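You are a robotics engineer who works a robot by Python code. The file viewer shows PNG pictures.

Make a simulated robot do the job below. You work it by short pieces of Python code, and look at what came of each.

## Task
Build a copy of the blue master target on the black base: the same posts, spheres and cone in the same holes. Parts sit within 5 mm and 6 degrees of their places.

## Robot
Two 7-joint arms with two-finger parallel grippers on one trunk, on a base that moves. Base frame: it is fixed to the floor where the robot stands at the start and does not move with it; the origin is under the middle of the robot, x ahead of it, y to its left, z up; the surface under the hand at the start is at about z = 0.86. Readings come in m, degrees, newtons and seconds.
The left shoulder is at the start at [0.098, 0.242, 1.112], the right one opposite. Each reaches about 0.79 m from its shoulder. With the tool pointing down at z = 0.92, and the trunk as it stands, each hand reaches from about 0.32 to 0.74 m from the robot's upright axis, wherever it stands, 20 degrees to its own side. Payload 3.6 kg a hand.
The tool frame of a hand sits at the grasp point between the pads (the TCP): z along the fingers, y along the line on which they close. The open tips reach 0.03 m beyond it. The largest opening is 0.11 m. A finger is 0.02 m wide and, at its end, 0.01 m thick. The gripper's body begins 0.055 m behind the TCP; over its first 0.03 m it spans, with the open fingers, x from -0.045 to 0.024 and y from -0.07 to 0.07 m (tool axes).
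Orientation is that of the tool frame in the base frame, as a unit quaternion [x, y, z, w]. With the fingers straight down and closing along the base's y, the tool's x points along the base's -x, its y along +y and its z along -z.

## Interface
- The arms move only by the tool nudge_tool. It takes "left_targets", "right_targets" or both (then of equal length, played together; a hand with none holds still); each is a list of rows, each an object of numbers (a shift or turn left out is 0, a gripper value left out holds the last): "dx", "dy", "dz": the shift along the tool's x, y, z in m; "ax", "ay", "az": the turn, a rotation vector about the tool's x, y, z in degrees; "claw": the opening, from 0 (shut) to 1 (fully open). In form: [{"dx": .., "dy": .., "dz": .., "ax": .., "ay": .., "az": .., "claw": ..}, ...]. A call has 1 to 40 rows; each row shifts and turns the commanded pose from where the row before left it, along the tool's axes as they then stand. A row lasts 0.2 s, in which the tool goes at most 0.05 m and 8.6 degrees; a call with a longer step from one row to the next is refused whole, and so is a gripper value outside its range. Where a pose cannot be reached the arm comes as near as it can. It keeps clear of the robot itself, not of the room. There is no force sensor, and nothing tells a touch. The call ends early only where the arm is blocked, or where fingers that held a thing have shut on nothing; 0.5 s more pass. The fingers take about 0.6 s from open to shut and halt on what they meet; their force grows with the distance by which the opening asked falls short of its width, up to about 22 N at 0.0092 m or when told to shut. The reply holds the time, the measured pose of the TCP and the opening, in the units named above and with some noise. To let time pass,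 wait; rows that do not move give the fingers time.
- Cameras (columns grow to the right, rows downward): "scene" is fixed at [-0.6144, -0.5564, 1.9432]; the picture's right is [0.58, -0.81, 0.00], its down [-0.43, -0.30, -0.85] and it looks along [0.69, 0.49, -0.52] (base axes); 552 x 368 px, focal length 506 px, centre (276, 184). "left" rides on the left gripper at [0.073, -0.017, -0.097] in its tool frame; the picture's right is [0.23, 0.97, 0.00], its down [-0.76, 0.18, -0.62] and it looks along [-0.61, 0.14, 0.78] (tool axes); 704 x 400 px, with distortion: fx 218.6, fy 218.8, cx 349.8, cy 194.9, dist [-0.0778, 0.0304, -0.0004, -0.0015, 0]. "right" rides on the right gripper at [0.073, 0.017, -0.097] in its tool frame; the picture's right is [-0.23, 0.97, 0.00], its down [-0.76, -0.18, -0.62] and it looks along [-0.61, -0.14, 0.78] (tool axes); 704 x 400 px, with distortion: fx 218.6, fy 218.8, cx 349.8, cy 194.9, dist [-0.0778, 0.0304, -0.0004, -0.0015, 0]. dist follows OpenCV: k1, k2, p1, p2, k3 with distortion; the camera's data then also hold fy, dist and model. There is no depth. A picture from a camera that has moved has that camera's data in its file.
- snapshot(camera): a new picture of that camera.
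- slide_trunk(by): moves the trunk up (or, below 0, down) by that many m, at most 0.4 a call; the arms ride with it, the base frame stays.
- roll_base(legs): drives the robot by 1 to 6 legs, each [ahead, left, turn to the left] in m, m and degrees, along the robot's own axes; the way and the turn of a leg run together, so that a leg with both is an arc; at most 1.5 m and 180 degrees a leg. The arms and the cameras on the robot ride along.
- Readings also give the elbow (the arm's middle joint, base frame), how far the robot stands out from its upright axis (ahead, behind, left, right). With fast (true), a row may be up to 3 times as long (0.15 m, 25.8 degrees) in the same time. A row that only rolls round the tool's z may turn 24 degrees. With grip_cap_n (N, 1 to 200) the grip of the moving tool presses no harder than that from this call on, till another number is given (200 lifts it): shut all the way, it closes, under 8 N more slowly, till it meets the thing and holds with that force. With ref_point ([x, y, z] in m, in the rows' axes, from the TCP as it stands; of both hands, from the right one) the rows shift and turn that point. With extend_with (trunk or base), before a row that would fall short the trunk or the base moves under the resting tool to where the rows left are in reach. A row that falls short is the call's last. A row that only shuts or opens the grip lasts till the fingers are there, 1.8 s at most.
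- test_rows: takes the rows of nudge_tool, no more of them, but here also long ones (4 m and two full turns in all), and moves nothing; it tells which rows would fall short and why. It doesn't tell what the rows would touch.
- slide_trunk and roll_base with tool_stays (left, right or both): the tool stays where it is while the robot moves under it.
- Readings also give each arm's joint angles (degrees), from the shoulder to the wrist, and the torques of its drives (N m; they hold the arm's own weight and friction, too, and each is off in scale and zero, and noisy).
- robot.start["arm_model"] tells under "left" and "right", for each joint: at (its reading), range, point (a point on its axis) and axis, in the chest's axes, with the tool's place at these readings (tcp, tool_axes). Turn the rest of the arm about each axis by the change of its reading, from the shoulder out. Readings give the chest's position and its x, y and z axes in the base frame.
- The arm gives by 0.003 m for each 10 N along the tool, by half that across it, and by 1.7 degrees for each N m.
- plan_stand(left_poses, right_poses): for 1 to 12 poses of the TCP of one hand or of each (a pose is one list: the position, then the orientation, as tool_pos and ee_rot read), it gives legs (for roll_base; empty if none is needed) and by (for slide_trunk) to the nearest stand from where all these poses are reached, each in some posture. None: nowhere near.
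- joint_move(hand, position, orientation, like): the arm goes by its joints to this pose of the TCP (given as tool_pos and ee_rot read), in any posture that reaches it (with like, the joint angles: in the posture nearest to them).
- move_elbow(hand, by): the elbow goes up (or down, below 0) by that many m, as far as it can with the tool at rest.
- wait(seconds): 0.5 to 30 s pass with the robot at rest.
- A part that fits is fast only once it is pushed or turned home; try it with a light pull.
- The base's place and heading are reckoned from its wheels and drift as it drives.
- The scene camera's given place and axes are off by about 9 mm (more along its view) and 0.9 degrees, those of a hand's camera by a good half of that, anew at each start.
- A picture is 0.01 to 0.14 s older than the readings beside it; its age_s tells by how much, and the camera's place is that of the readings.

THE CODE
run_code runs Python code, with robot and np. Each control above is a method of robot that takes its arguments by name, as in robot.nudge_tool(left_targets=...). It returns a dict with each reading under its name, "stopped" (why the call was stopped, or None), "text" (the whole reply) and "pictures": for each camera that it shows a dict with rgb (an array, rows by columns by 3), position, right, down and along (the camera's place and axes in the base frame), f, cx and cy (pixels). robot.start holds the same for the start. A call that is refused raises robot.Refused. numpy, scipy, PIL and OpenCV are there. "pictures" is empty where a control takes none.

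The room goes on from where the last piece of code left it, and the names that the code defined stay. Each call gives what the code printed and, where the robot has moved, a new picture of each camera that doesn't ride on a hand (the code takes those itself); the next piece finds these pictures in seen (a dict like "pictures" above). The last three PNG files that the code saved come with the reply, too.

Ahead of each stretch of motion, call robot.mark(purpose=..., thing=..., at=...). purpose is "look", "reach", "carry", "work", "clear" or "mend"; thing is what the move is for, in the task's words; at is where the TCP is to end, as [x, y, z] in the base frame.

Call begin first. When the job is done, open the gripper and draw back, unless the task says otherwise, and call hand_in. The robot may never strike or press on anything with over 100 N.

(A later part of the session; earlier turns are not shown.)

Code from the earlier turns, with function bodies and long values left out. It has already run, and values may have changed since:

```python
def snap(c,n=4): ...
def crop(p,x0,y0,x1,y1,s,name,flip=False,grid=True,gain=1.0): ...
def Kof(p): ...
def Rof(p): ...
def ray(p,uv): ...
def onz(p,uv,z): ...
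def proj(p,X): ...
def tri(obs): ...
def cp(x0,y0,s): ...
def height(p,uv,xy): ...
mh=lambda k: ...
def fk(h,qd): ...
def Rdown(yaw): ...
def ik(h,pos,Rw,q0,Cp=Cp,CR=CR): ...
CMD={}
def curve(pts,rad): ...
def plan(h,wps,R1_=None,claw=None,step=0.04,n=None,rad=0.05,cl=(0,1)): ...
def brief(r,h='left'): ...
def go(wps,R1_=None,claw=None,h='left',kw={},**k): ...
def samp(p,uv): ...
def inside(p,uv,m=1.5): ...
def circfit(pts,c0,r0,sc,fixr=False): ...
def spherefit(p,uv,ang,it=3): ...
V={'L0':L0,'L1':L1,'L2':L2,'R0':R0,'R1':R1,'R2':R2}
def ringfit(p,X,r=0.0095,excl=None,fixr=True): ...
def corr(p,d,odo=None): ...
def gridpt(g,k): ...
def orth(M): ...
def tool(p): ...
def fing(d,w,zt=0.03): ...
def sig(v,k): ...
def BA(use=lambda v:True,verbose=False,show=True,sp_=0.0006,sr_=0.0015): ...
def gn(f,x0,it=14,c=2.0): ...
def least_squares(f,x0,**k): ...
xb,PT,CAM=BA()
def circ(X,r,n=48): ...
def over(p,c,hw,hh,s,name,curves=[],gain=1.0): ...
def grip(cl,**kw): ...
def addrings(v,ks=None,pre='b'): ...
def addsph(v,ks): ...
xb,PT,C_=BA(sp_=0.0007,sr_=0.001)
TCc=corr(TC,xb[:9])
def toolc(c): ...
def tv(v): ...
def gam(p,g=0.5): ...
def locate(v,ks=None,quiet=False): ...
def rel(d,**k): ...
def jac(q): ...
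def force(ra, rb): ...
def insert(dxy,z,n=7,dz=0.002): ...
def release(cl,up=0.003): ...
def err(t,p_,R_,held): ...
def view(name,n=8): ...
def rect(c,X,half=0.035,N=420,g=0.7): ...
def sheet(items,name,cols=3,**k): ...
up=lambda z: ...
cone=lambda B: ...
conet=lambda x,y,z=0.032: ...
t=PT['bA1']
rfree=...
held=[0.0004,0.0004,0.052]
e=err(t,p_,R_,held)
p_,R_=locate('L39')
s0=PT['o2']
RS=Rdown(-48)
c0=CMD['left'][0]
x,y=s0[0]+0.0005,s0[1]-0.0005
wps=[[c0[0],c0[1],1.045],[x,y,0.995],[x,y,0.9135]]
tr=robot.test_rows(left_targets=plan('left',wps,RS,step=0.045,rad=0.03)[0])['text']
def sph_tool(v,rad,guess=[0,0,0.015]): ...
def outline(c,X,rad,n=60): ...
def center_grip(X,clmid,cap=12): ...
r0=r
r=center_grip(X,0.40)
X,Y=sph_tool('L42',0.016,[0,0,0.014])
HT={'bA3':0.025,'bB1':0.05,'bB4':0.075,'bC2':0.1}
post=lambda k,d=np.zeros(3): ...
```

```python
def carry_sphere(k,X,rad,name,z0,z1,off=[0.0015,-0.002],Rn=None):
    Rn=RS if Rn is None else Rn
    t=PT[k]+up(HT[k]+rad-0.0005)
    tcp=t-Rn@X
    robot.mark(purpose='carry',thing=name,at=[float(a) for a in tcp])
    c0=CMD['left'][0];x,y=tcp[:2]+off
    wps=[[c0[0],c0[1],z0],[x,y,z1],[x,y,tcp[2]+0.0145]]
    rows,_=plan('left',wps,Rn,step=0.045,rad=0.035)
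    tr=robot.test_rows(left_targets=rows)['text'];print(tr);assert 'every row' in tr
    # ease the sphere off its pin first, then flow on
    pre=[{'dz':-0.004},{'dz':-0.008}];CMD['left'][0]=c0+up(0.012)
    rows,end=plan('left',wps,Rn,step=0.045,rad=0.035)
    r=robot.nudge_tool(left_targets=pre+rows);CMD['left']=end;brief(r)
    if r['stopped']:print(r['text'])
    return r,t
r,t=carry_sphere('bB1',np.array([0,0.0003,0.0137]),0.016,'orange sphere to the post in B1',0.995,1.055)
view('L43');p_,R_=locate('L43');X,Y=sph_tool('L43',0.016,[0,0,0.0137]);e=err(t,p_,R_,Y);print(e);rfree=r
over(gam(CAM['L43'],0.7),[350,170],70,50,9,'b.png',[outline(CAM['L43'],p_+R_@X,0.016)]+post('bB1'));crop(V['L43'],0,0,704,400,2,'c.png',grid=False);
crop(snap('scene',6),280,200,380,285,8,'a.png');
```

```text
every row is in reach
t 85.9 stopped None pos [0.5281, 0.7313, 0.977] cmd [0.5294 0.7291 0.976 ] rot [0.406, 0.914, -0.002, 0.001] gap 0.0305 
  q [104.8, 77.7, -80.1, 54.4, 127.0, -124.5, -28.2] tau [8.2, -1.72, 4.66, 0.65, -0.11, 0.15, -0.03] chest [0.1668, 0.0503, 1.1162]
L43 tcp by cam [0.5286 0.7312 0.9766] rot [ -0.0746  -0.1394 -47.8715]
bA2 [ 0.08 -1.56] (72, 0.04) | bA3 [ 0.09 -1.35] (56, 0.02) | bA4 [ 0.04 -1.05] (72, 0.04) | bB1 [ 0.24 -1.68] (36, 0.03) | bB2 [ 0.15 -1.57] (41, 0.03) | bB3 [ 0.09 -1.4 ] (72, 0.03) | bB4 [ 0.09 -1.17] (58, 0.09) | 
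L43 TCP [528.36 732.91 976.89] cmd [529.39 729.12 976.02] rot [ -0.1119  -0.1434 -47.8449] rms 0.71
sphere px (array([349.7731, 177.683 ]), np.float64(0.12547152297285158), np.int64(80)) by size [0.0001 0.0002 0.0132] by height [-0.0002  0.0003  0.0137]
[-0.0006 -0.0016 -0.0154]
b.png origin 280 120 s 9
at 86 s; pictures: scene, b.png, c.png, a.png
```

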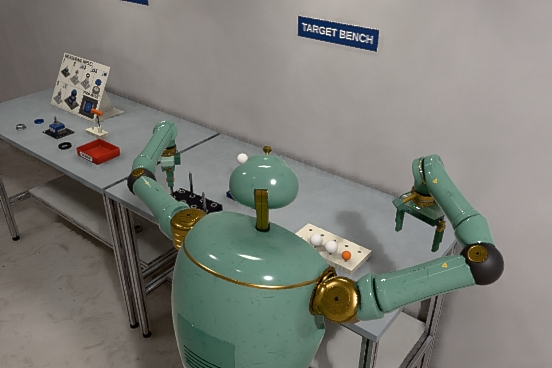

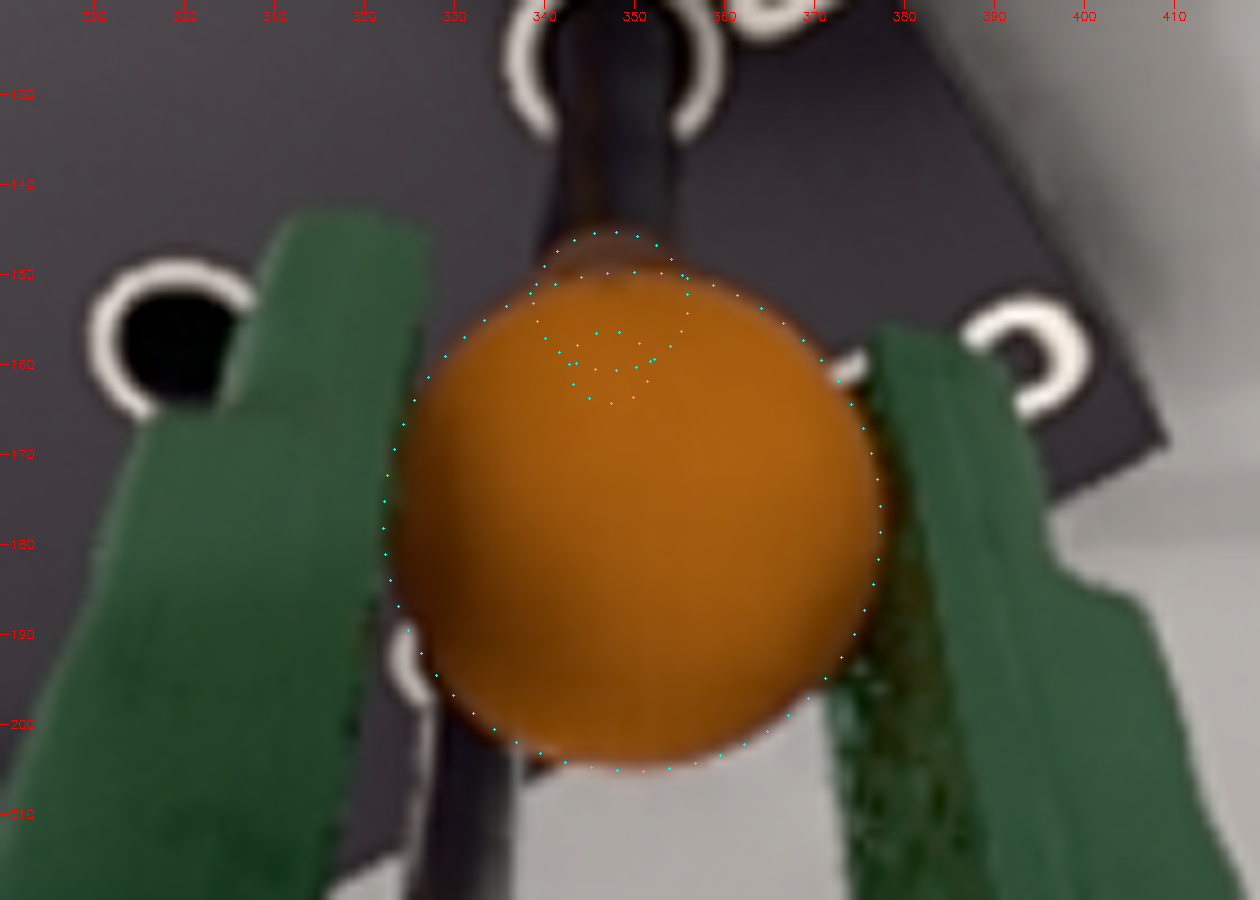

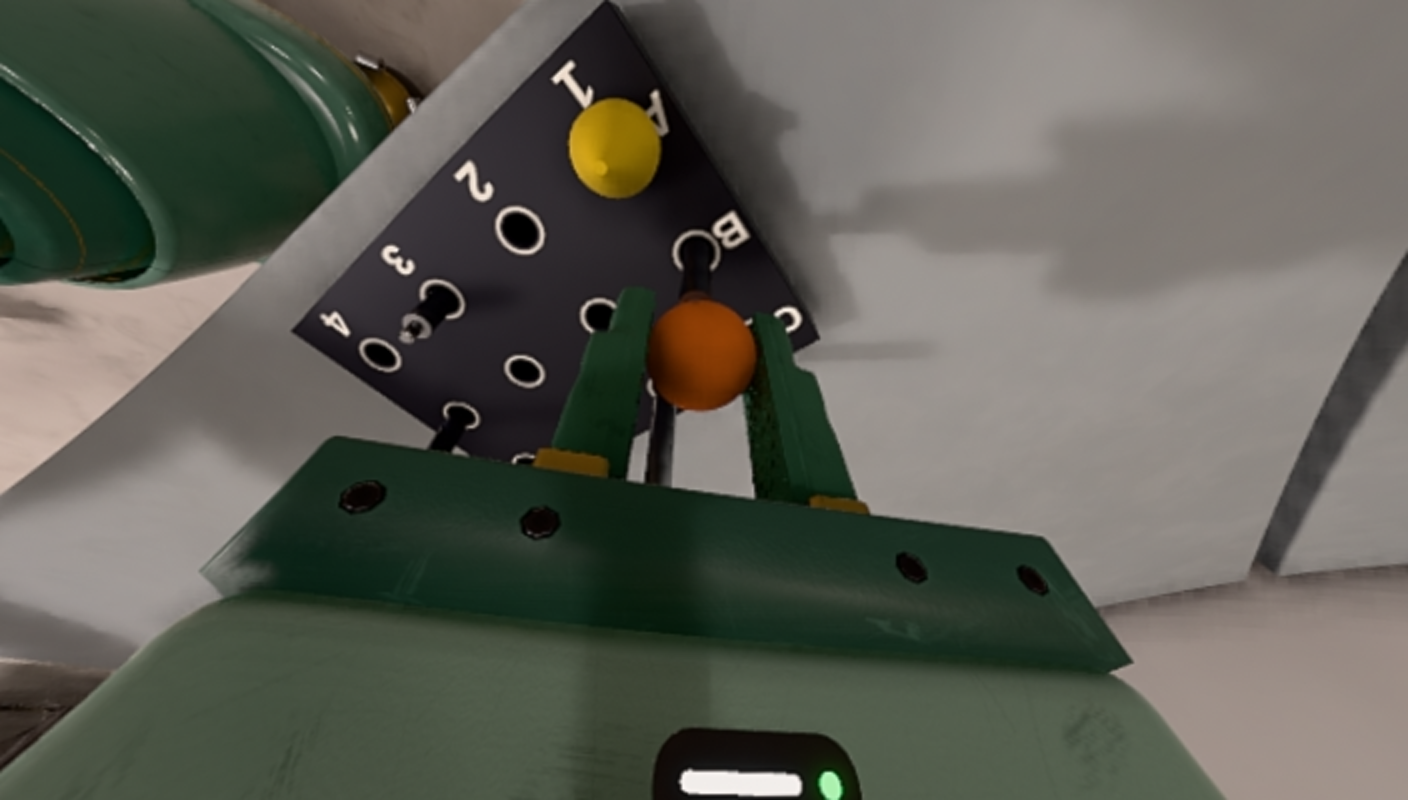

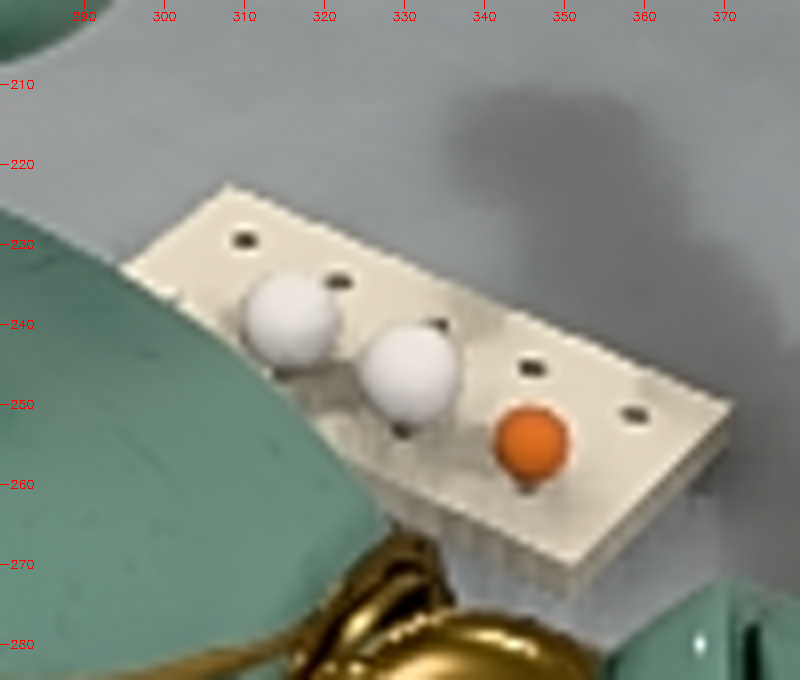

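```python
r=rel([-0.0005,-0.0006,-0.003],n=2)
view('L44');p_,R_=locate('L44');e=err(t,p_,R_,Y);print(e);rfree=r
def seat_sphere(k,t,e,rad,v,Yz,name,extra=0.003):
    robot.mark(purpose='work',thing=name,at=[float(t[0]),float(t[1]),float(t[2]+Yz)])
    r=insert(e[:2],CMD['left'][0][2]+e[2]-extra,dz=0.0008,n=6)
    view(v);p_,R_=locate(v);X,Y=sph_tool(v,rad,[0,0,Yz]);print('sphere-target',p_+R_@X-t,p_+R_@Y-t,'force',force(rfree,r))
    over(gam(CAM[v],0.7),[350,170],70,55,9,'b.png',[outline(CAM[v],t,rad)]+post(k))
if np.linalg.norm(e[:2])<0.0013: seat_sphere('bB1',t,e,0.016,'L45',0.0137,'press orange sphere onto the post in B1')
```

```text
t 86.6 stopped None pos [0.5281, 0.729, 0.9736] cmd [0.5289 0.7285 0.973 ] rot [0.406, 0.914, 0.0, 0.001] gap 0.0305 
  q [104.2, 78.0, -80.2, 55.2, 126.9, -123.6, -28.2] tau [8.71, -0.42, 4.64, 1.26, 0.1, 0.05, -0.03] chest [0.1669, 0.0503, 1.1162]
L44 tcp by cam [0.5288 0.7286 0.9734] rot [ -0.0888  -0.1104 -47.855 ]
bA2 [ 0.16 -2.92] (72, 0.05) | bA3 [ 0.17 -2.83] (55, 0.04) | bA4 [ 0.24 -2.86] (72, 0.02) | bB1 [ 0.34 -2.79] (36, 0.04) | bB2 [ 0.34 -2.92] (39, 0.04) | bB3 [ 0.38 -2.88] (72, 0.04) | bB4 [ 0.41 -2.8 ] (58, 0.07) | 
L44 TCP [528.59 731.35 973.15] cmd [528.89 728.52 973.02] rot [ -0.1116  -0.1135 -47.8633] rms 0.65
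[-0.0008 -0.     -0.0116]
t 88.1 stopped None pos [0.528, 0.7287, 0.9612] cmd [0.5281 0.7285 0.9584] rot [0.406, 0.914, 0.0, 0.0] gap 0.0305 
  q [102.1, 78.5, -80.4, 56.0, 126.1, -120.5, -29.7] tau [6.28, -0.35, 3.59, 1.1, 0.05, 0.24, -0.03] chest [0.1666, 0.0482, 1.1165]
L45 tcp by cam [0.5272 0.7276 0.9605] rot [ -0.0954  -0.1557 -47.9571]
bA2 [-0.35 -2.99] (72, 0.03) | bA3 [-0.43 -2.84] (55, 0.03) | bA4 [-0.48 -2.73] (72, 0.03) | bB1 [-0.19 -3.05] (35, 0.05) | bB2 [-0.3  -3.07] (35, 0.03) | bB3 [-0.34 -2.99] (72, 0.02) | bB4 [-0.4  -2.88] (57, 0.07) | 
L45 TCP [527.5  730.71 960.52] cmd [528.07 728.51 958.38] rot [ -0.139   -0.1533 -47.9105] rms 0.65
sphere px (array([349.7969, 177.8523]), np.float64(0.1259005512527854), np.int64(76)) by size [0.0003 0.0002 0.0128] by height [-0.0003  0.0003  0.0137]
sphere-target [-0.0006 -0.0004 -0.0001] [-0.0002 -0.0007 -0.001 ] force [ 0.4479  0.5024 -6.2817]
b.png origin 280 115 s 9
at 88 s; pictures: scene, b.png
```

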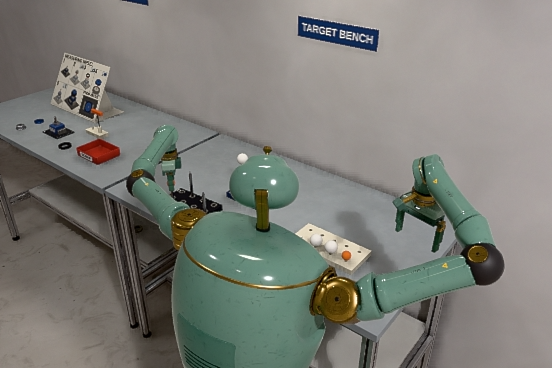

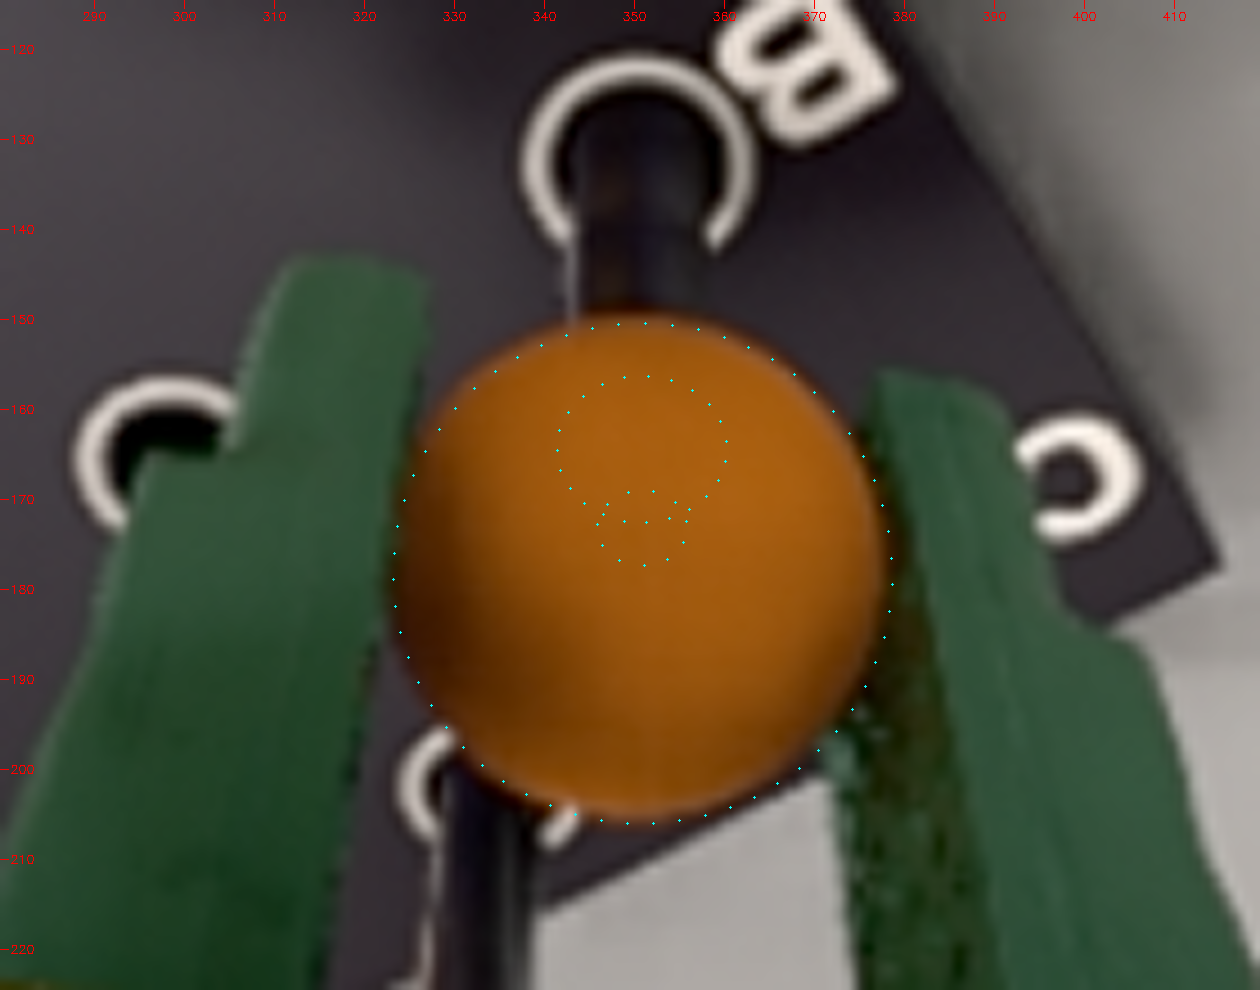

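```python
r=rel([0.0004,0.0004,-0.0055],n=3,claw=0.0,kw={'grip_cap_n':200})
view('L46');p_,R_=locate('L46');X,Y=sph_tool('L46',0.016,[0,0,0.0132]);print('sphere-target',p_+R_@X-t,force(rfree,r))
robot.mark(purpose='work',thing='light pull on orange sphere in B1',at=[float(t[0]),float(t[1]),float(p_[2]+0.002)])
c0=CMD['left'][0]
r=go([[c0[0],c0[1],p_[2]+0.003]],n=3)
view('L47');p_,R_=locate('L47');X,Y=sph_tool('L47',0.016,[0,0,0.0132]);print('sphere-target',p_+R_@X-t,force(rfree,r))
```

```text
t 88.9 stopped None pos [0.5272, 0.7281, 0.9608] cmd [0.5285 0.7289 0.9529] rot [0.406, 0.914, 0.002, 0.001] gap 0.0302 
  q [101.8, 78.6, -80.3, 56.3, 125.8, -120.0, -29.8] tau [2.3, -0.33, 1.45, 0.48, 0.24, 0.15, -0.06] chest [0.166, 0.0477, 1.1164]
L46 tcp by cam [0.5284 0.7272 0.9614] rot [  0.1645  -0.2346 -47.8342]
bA2 [ 0.59 -2.88] (72, 0.1) | bA3 [ 0.6  -3.02] (56, 0.06) | bA4 [ 0.64 -3.19] (72, 0.05) | bB1 [ 0.95 -2.57] (36, 0.04) | bB2 [ 0.87 -2.88] (37, 0.04) | bB3 [ 0.98 -3.07] (72, 0.02) | bB4 [ 1.04 -3.21] (58, 0.04) | 
L46 TCP [527.79 729.6  960.55] cmd [528.47 728.91 952.88] rot [  0.1393  -0.2354 -47.8446] rms 0.66
sphere px (array([349.8637, 177.9627]), np.float64(0.1258573531744829), np.int64(74)) by size [0.0002 0.0002 0.0128] by height [-0.0001  0.0003  0.0132]
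sphere-target [-0.0002 -0.0014 -0.0001] [  0.3834   0.7383 -16.8017]
t 89.9 stopped None pos [0.5282, 0.7297, 0.9627] cmd [0.5285 0.7289 0.9635] rot [0.407, 0.914, -0.002, 0.0] gap 0.0302 
  q [102.3, 78.5, -80.0, 55.8, 126.3, -121.4, -29.3] tau [8.97, -0.74, 4.82, 1.0, -0.33, -0.08, 0.0] chest [0.1666, 0.0493, 1.115]
L47 tcp by cam [0.5277 0.7294 0.9635] rot [ -0.1801  -0.1494 -48.0068]
bA2 [-0.15 -1.86] (72, 0.07) | bA3 [-0.28 -1.83] (55, 0.03) | bA4 [-0.41 -1.79] (72, 0.04) | bB1 [ 0.23 -1.82] (36, 0.03) | bB2 [ 0.06 -1.96] (37, 0.03) | bB3 [-0.06 -2.  ] (72, 0.03) | bB4 [-0.14 -1.98] (58, 0.07) | 
L47 TCP [527.78 731.11 962.92] cmd [528.47 728.91 963.55] rot [ -0.259   -0.1456 -47.9135] rms 0.88
sphere px (array([349.8634, 177.9785]), np.float64(0.12593709198399167), np.int64(71)) by size [0.0002 0.0002 0.0127] by height [-0.0001  0.0003  0.0132]
sphere-target [-0.0003  0.      0.0024] [ 2.2429  2.4187 -0.2485]
at 90 s; pictures: scene
```

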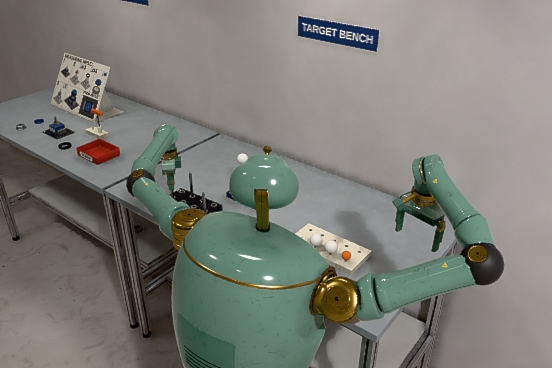

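```python
robot.mark(purpose='work',thing='seat orange sphere on the post in B1',at=[float(t[0]),float(t[1]),0.9605])
r=rel([0.0002,0.0003,-0.0075],n=3)
view('L48');p_,R_=locate('L48');X,Y=sph_tool('L48',0.016,[0,0,0.0132]);print('sphere-target',p_+R_@X-t,force(rfree,r))
robot.mark(purpose='clear',thing='orange sphere in B1',at=[float(t[0]),float(t[1]),1.05])
release(0.55,up=0.0035)
view('L49');p_,R_=locate('L49');X,Y=sph_tool('L49',0.016,[0,0,0.0132]);print('sphere-target',p_+R_@X-t)
over(gam(CAM['L49'],0.7),[350,170],70,55,7,'a.png',[outline(CAM['L49'],t,0.016)])
def reach_sphere(k,zt,z0,name,claw=None,off=[-0.0013,-0.0021]):
    s0=PT[k];robot.mark(purpose='reach',thing=name,at=[float(s0[0]),float(s0[1]),zt])
    c0=CMD['left'][0];x,y=s0[:2]+off
    wps=[[c0[0],c0[1],z0],[x,y,1.0],[x,y,zt]]
    tr=robot.test_rows(left_targets=plan('left',wps,RS,step=0.045,rad=0.03)[0])['text'];print(tr);assert 'every row' in tr
    return go(wps,RS,claw=claw,step=0.045,rad=0.03,cl=(0.2,0.6))
r=reach_sphere('w2',0.919,1.06,'white sphere')
view('L50');X,Y=sph_tool('L50',0.0225,[0,0,0.0125]);over(gam(tv('L50'),0.8),[350,170],90,60,7,'b.png',[outline(TCc,X,0.0225)]);crop(V['L50'],0,0,704,400,2,'c.png',grid=False);
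```

```text
t 90.6 stopped None pos [0.5277, 0.729, 0.9617] cmd [0.5287 0.7292 0.956 ] rot [0.406, 0.914, 0.0, 0.0] gap 0.0302 
  q [101.7, 78.6, -80.0, 56.1, 125.8, -120.4, -29.7] tau [5.03, -0.99, 3.11, 1.16, 0.19, 0.35, -0.03] chest [0.1669, 0.0492, 1.1172]
L48 tcp by cam [0.5286 0.7288 0.9603] rot [  0.0504  -0.1173 -47.8759]
bA2 [ 1.24 -1.74] (72, 0.02) | bA3 [ 1.22 -1.51] (57, 0.04) | bA4 [ 1.22 -1.28] (72, 0.04) | bB1 [ 1.32 -1.82] (35, 0.04) | bB2 [ 1.25 -1.76] (37, 0.03) | bB3 [ 1.26 -1.57] (72, 0.03) | bB4 [ 1.25 -1.39] (58, 0.06) | bC2 [ 1.13 -1.77] (33, 0.06) | 
L48 TCP [527.28 730.67 960.5 ] cmd [528.67 729.21 956.05] rot [  0.0149  -0.1172 -47.8579] rms 0.59
sphere px (array([349.8685, 177.9643]), np.float64(0.12589738873377823), np.int64(74)) by size [0.0002 0.0002 0.0128] by height [-0.0001  0.0003  0.0132]
sphere-target [-0.0008 -0.0003 -0.0001] [ 1.5362  0.214  -9.9002]
t 91.4 stopped None pos [0.528, 0.7291, 0.9616] cmd [0.5287 0.7292 0.9595] rot [0.406, 0.914, 0.0, 0.0] gap 0.0604 
  q [101.7, 78.7, -79.9, 56.5, 125.8, -120.6, -29.3] tau [8.42, 0.0, 4.87, 1.1, 0.06, 0.09, -0.04] chest [0.1681, 0.0495, 1.1152]
L49 tcp by cam [0.5288 0.7289 0.9603] rot [  0.1222  -0.1244 -47.8788]
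bA2 [ 0.85 -1.54] (72, 0.05) | bA3 [ 0.83 -1.41] (56, 0.03) | bA4 [ 0.85 -1.32] (72, 0.04) | bB1 [ 1.   -1.49] (36, 0.03) | bB2 [ 0.99 -1.55] (37, 0.03) | bB4 [ 1.08 -1.49] (34, 0.03) | bC2 [ 1.03 -1.59] (36, 0.03) | bC3 [ 1.05 -1.67] (72, 0.05) | 
L49 TCP [527.87 730.35 960.18] cmd [528.67 729.21 959.55] rot [  0.084   -0.11   -47.8702] rms 0.66
sphere px (array([351.1539, 177.14  ]), np.float64(0.1263695989950863), np.int64(79)) by size [0.001  0.0008 0.0127] by height [0.0007 0.0009 0.0132]
sphere-target [-0.0003  0.0003 -0.0003]
a.png origin 280 115 s 7
every row is in reach
t 95.8 stopped None pos [0.5854, 0.1094, 0.918] cmd [0.5867 0.109  0.919 ] rot [0.406, 0.914, 0.0, 0.0] gap 0.0604 
  q [106.3, 21.5, -95.4, 97.6, 125.3, -103.5, 60.2] tau [14.2, -1.09, 6.16, -1.01, -0.02, 0.12, -0.03] chest [0.168, 0.0495, 1.1157]
L50 tcp by cam [0.5845 0.1064 0.9182] rot [  0.0833  -0.0101 -47.862 ]
sphere px (array([353.9321, 178.3359]), np.float64(0.17365135296605583), np.int64(79)) by size [-0.0009  0.003   0.015 ] by height [0.0007 0.0025 0.0125]
b.png origin 260 110 s 7
at 96 s; pictures: scene, a.png, b.png, c.png
```

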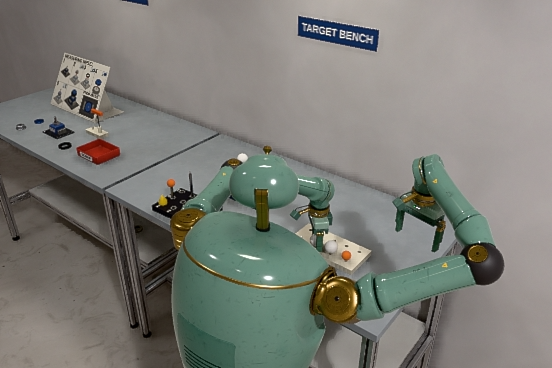

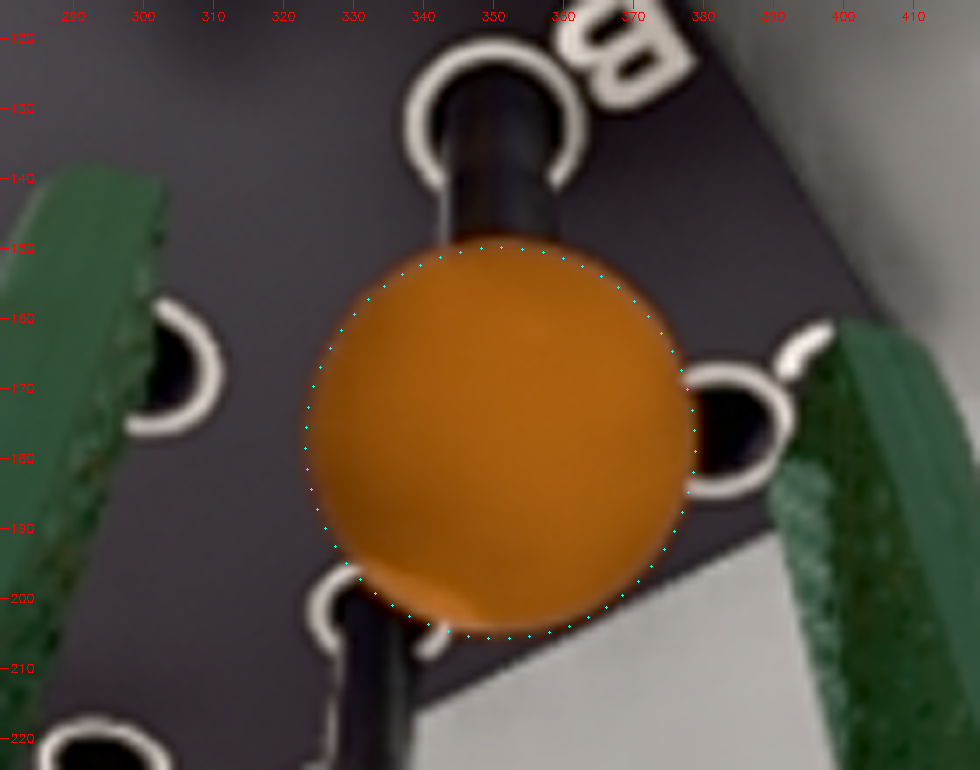

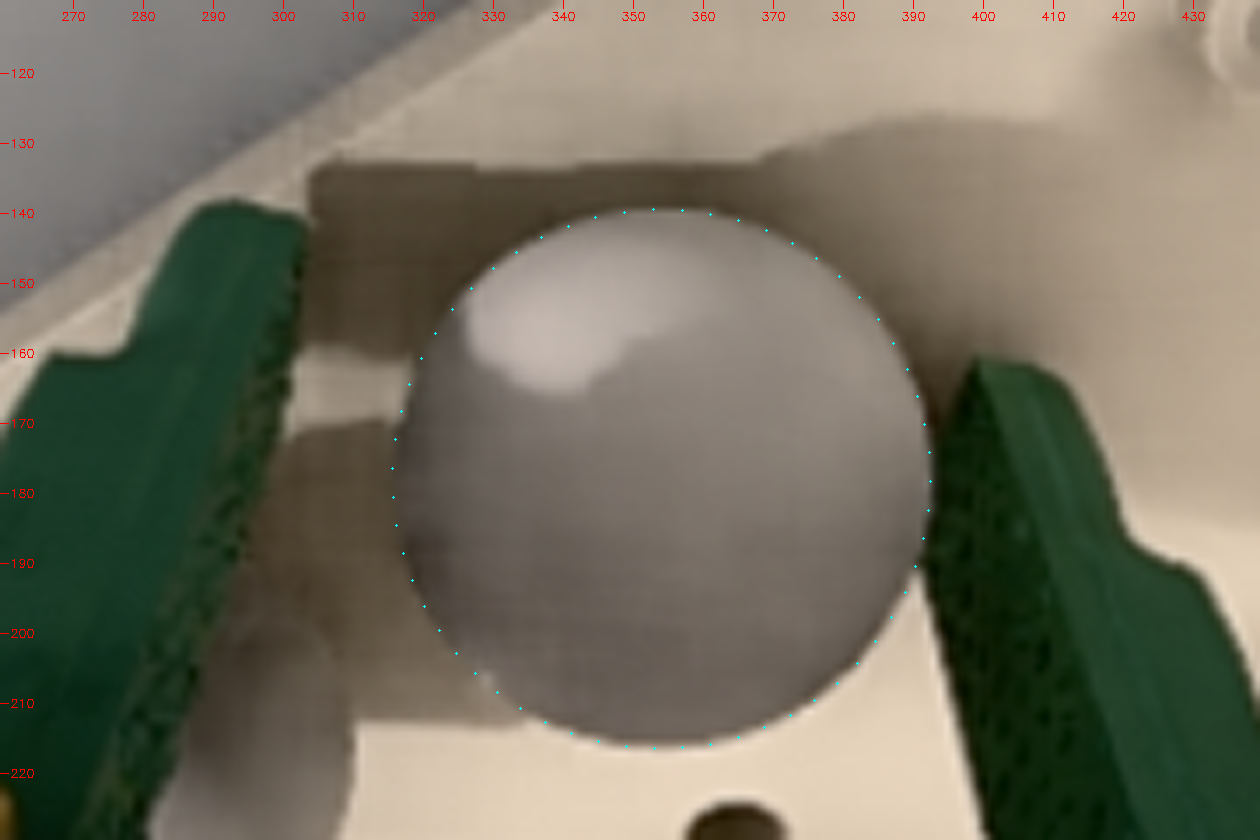

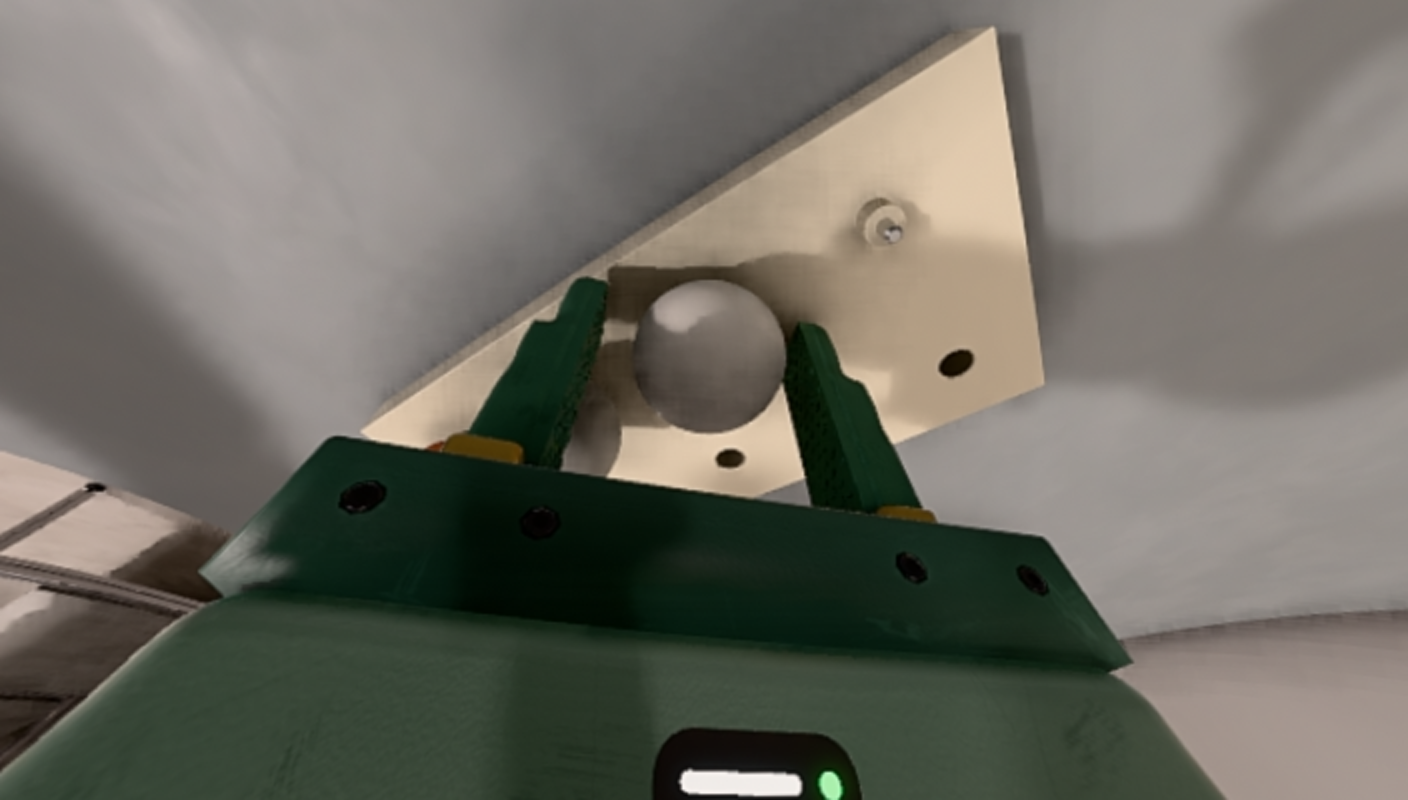

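```python
r0=r;r=center_grip(Y,0.51,cap=16);print(force(r0,r))
view('L51');X,Y=sph_tool('L51',0.022,[0,0,0.0125])
assert r['left_finger_gap']>0.039
r,t=carry_sphere('bA3',Y,0.022,'white sphere to the post in A3',0.995,1.04,off=[0.0012,-0.0028])
view('L52');p_,R_=locate('L52');X,Y=sph_tool('L52',0.022,[0,0,0.0125]);e=err(t,p_,R_,Y);print(e,err(t,p_,R_,X));rfree=r
over(gam(CAM['L52'],0.7),[350,170],70,55,9,'b.png',[outline(CAM['L52'],p_+R_@X,0.022),circ(PT['bA3'],0.0094)]+post('bA3'));crop(V['L52'],0,0,704,400,2,'c.png',grid=False);
```

```text
t 97.5 stopped None pos [0.588, 0.1095, 0.9184] cmd [0.5882 0.1105 0.919 ] rot [0.406, 0.914, 0.0, -0.003] gap 0.0424 
  q [106.2, 21.7, -95.3, 96.9, 125.6, -103.7, 59.4] tau [14.81, -0.51, 5.84, -0.6, -0.24, -0.04, -0.01] chest [0.168, 0.0494, 1.1157]
[-1.3787  2.2791  1.6011]
L51 tcp by cam [0.5888 0.1095 0.9173] rot [  0.0039   0.1241 -47.8636]
sphere px (array([350.2557, 177.164 ]), np.float64(0.17454975758550745), np.int64(76)) by size [0.001  0.0003 0.0124] by height [0.001  0.0003 0.0125]
every row is in reach
t 101.8 stopped None pos [0.4765, 0.616, 0.9571] cmd [0.4775 0.6153 0.9558] rot [0.407, 0.914, 0.0, 0.0] gap 0.0424 
  q [114.2, 94.5, -94.1, 98.2, 131.2, -120.4, -3.2] tau [5.29, -3.01, 5.79, 0.42, -0.06, 0.11, 0.03] chest [0.1681, 0.0497, 1.1152]
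L52 tcp by cam [0.4757 0.6157 0.9578] rot [  0.0226  -0.0676 -47.9536]
bA2 [-1.53 -1.68] (72, 0.06) | bA3 [-1.64 -1.75] (49, 0.04) | bB1 [-1.23 -1.55] (43, 0.03) | bB2 [-1.29 -1.7 ] (72, 0.05) | bC1 [-1.12 -1.55] (52, 0.02) | bC2 [-1.18 -1.75] (56, 0.03) | bC4 [-1.37 -1.95] (72, 0.06) | 
L52 TCP [477.46 617.42 957.39] cmd [477.49 615.31 955.82] rot [ -0.0105  -0.0657 -47.9139] rms 0.58
sphere px (array([350.1822, 177.3413]), np.float64(0.17533943366798704), np.int64(78)) by size [0.0013 0.0002 0.0119] by height [0.0009 0.0003 0.0125]
[-0.0013  0.0008 -0.0161] [-0.0009  0.0006 -0.0167]
b.png origin 280 115 s 9
at 102 s; pictures: scene, b.png, c.png
```

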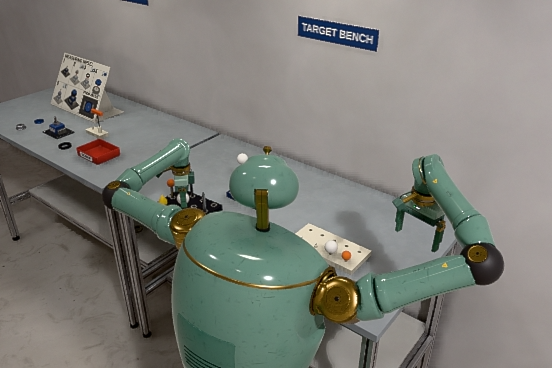

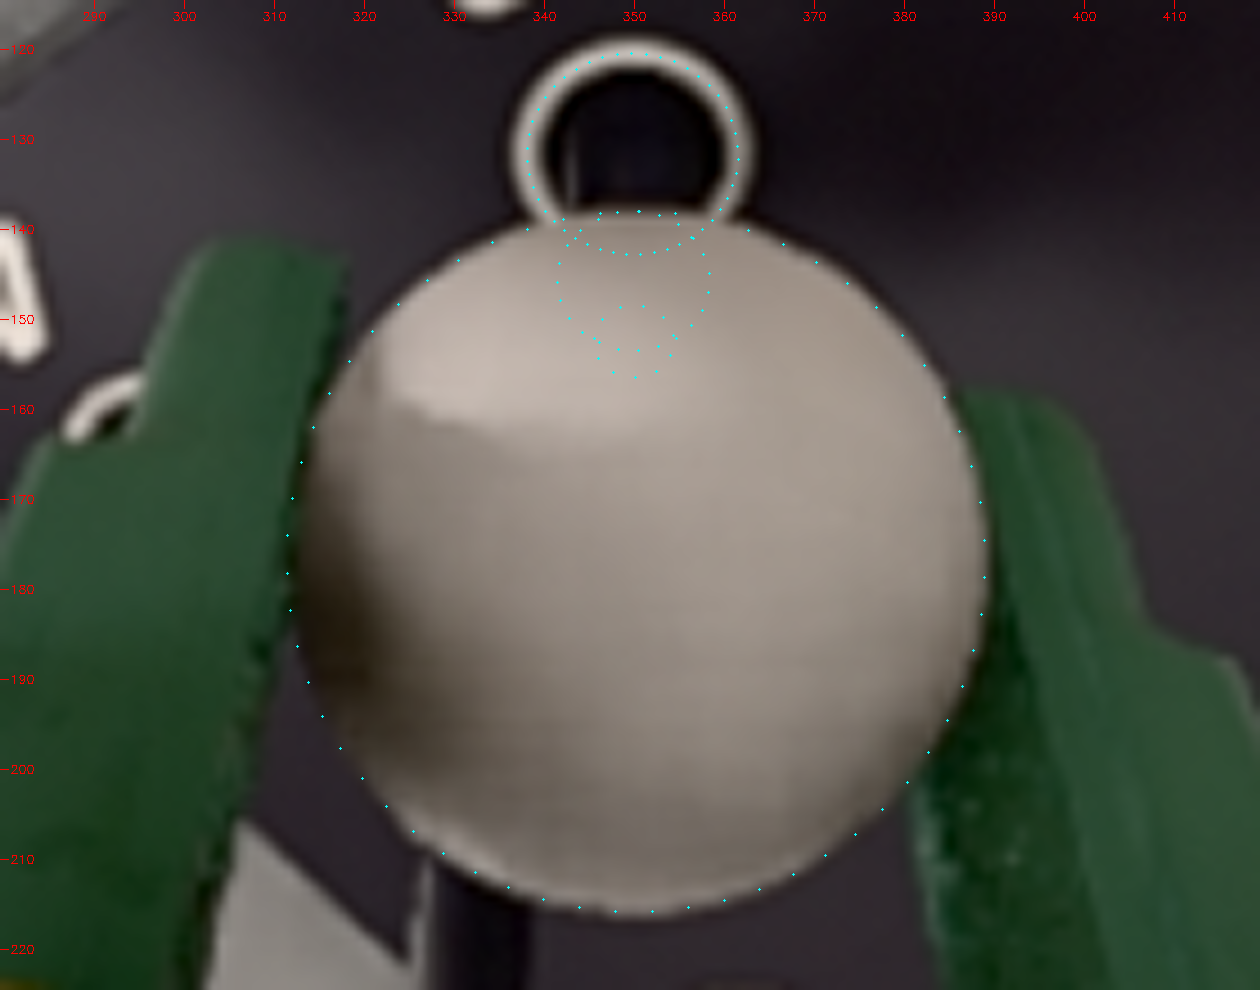

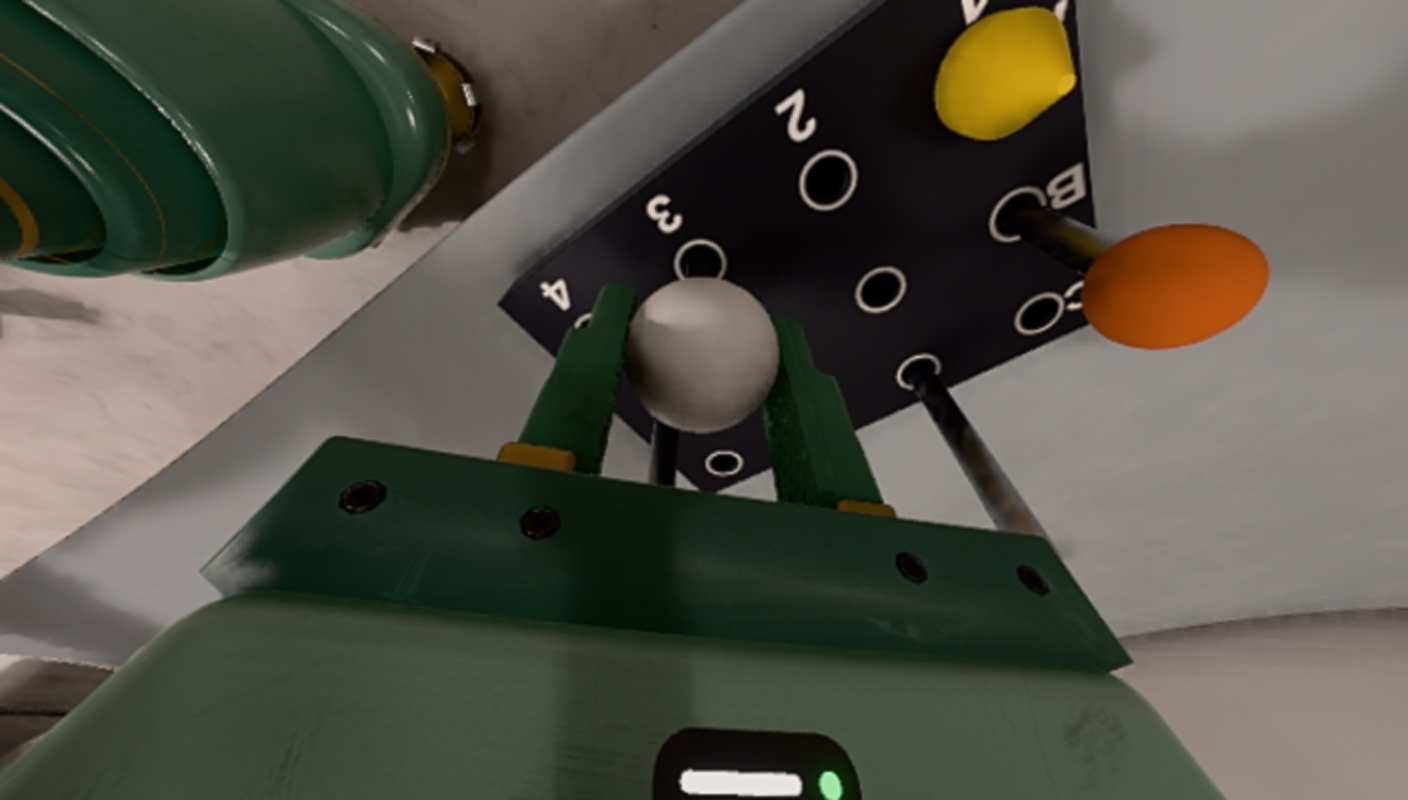

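```python
Hd=(X+Y)/2;e=err(t,p_,R_,Hd)
r=rel([e[0],e[1],-0.004],n=2)
view('L53');p_,R_=locate('L53');e=err(t,p_,R_,Hd);print(e);rfree=r
if np.linalg.norm(e[:2])<0.0015: seat_sphere('bA3',t,e,0.022,'L54',0.0122,'press white sphere onto the post in A3',extra=0.0045)
```

```text
t 102.5 stopped None pos [0.4771, 0.6162, 0.9519] cmd [0.4764 0.616  0.9518] rot [0.407, 0.914, 0.0, -0.001] gap 0.0424 
  q [113.6, 94.8, -94.7, 98.4, 130.2, -118.9, -4.2] tau [5.68, -2.88, 6.24, 0.08, -0.02, 0.08, 0.01] chest [0.1681, 0.0497, 1.1152]
L53 tcp by cam [0.4757 0.6156 0.9517] rot [  0.0814  -0.0108 -47.9922]
bA2 [-0.47 -2.13] (72, 0.07) | bA3 [-0.63 -2.18] (43, 0.03) | bB1 [-0.13 -2.02] (43, 0.02) | bB2 [-0.22 -2.2 ] (72, 0.06) | bC1 [ 0.03 -2.01] (52, 0.03) | bC2 [-0.12 -2.25] (56, 0.03) | bC4 [-0.46 -2.34] (72, 0.06) | 
L53 TCP [476.35 617.78 951.38] cmd [476.4  616.   951.82] rot [  0.0173  -0.0072 -47.93  ] rms 0.76
[ 0.      0.0003 -0.0104]
t 103.9 stopped None pos [0.4775, 0.6166, 0.9403] cmd [0.4764 0.6163 0.937 ] rot [0.406, 0.914, 0.004, 0.0] gap 0.0424 
  q [112.5, 94.9, -95.7, 98.6, 127.8, -115.5, -5.9] tau [3.15, -2.6, 3.91, 0.61, 0.65, 0.37, -0.06] chest [0.1676, 0.0491, 1.1154]
L54 tcp by cam [0.477  0.6161 0.941 ] rot [  0.4583  -0.14   -47.9404]
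bA2 [ 0.14 -1.41] (72, 0.05) | bA3 [ 0.04 -1.43] (30, 0.02) | bB1 [ 0.46 -1.26] (43, 0.04) | bB2 [ 0.4  -1.44] (72, 0.05) | bB4 [ 0.22 -1.49] (34, 0.04) | bC1 [ 0.62 -1.22] (52, 0.02) | bC2 [ 0.5  -1.44] (56, 0.03) | bC4 [ 0.29 -1.54] (54, 0.06) | 
L54 TCP [476.93 617.56 940.74] cmd [476.43 616.32 936.95] rot [  0.395   -0.1305 -47.9136] rms 0.69
sphere px (array([350.2343, 177.2957]), np.float64(0.1752857355949903), np.int64(75)) by size [0.0013 0.0002 0.0119] by height [0.0011 0.0002 0.0122]
sphere-target [ 0.0005 -0.0003 -0.    ] [ 0.0006 -0.0004 -0.0003] force [-1.5033 -2.5268 -7.0528]
b.png origin 280 115 s 9
at 104 s; pictures: scene, b.png
```

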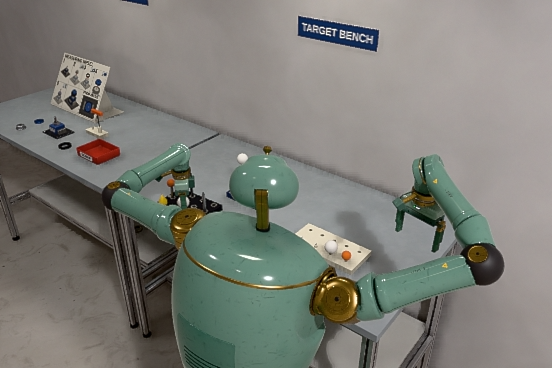

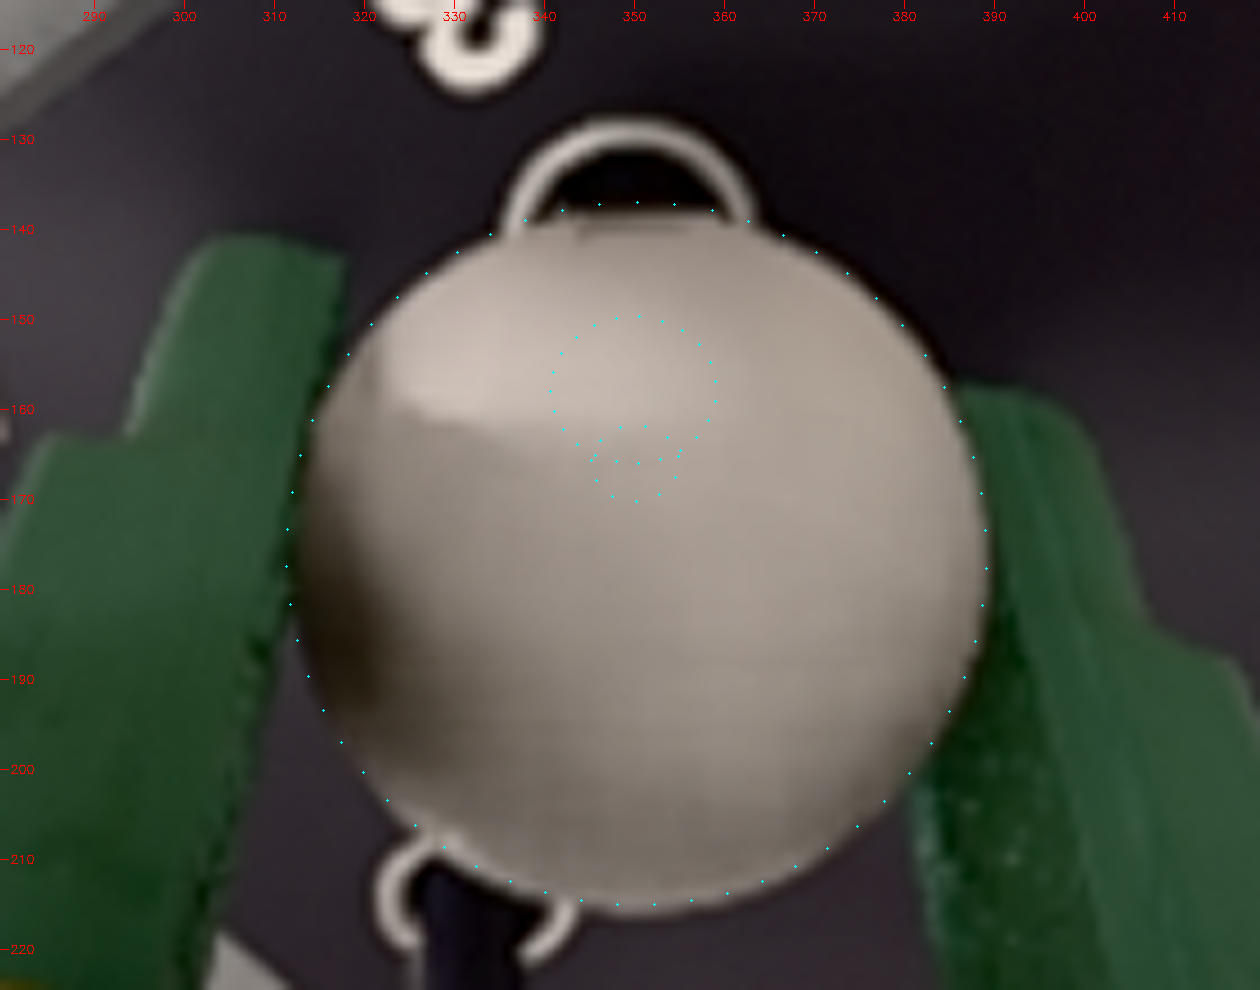

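```python
robot.mark(purpose='clear',thing='white sphere in A3',at=[float(t[0]),float(t[1]),1.04])
release(0.55,up=0.003)
view('L55');p_,R_=locate('L55');X,Y=sph_tool('L55',0.022,[0,0,0.012]);print('sphere-target',p_+R_@X-t)
r=reach_sphere('o1',0.9135,1.05,'second orange sphere',claw=0.44,off=[-0.0003,-0.0012])
view('L56');X,Y=sph_tool('L56',0.016,[0,0,0.0145]);over(gam(tv('L56'),0.8),[350,170],90,60,7,'b.png',[outline(TCc,X,0.016)]);
```

```text
t 104.7 stopped None pos [0.4767, 0.6157, 0.9417] cmd [0.4764 0.6163 0.94  ] rot [0.407, 0.914, 0.001, -0.003] gap 0.0604 
  q [112.3, 94.7, -95.6, 98.4, 128.4, -116.0, -5.7] tau [6.12, -2.3, 6.18, 0.13, 0.05, 0.06, -0.02] chest [0.1679, 0.0495, 1.1152]
L55 tcp by cam [0.4782 0.6153 0.9393] rot [ -0.033    0.1621 -47.9668]
bA2 [ 0.89 -1.82] (72, 0.03) | bA4 [ 0.73 -1.22] (32, 0.03) | bB1 [ 0.91 -1.95] (43, 0.04) | bB2 [ 0.82 -1.83] (72, 0.02) | bB4 [ 0.69 -1.21] (34, 0.03) | bC1 [ 0.71 -1.93] (52, 0.03) | bC2 [ 0.66 -1.84] (57, 0.03) | bC4 [ 0.48 -1.36] (50, 0.08) | 
L55 TCP [477.06 617.09 939.92] cmd [476.43 616.32 939.95] rot [ -0.0935   0.1693 -47.9391] rms 0.7
sphere px (array([351.246 , 176.2672]), np.float64(0.1774752824636694), np.int64(83)) by size [0.0027 0.0005 0.011 ] by height [0.002  0.0006 0.012 ]
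sphere-target [-0.0003  0.0004  0.0001]
every row is in reach
t 109.2 stopped None pos [0.5804, -0.0093, 0.9141] cmd [ 0.5804 -0.0101  0.9135] rot [0.405, 0.914, -0.001, 0.001] gap 0.0504 
  q [105.2, 1.0, -94.8, 80.4, 125.7, -103.3, 63.7] tau [14.62, -0.65, 5.6, -0.55, -0.04, 0.14, -0.03] chest [0.1682, 0.0494, 1.1155]
L56 tcp by cam [ 0.5807 -0.0094  0.9141] rot [ -0.1673  -0.0262 -47.6848]
sphere px (array([348.5751, 174.9242]), np.float64(0.12489076198037473), np.int64(88)) by size [ 0.0009 -0.0007  0.0146] by height [ 0.001  -0.0007  0.0145]
b.png origin 260 110 s 7
at 109 s; pictures: scene, b.png
```

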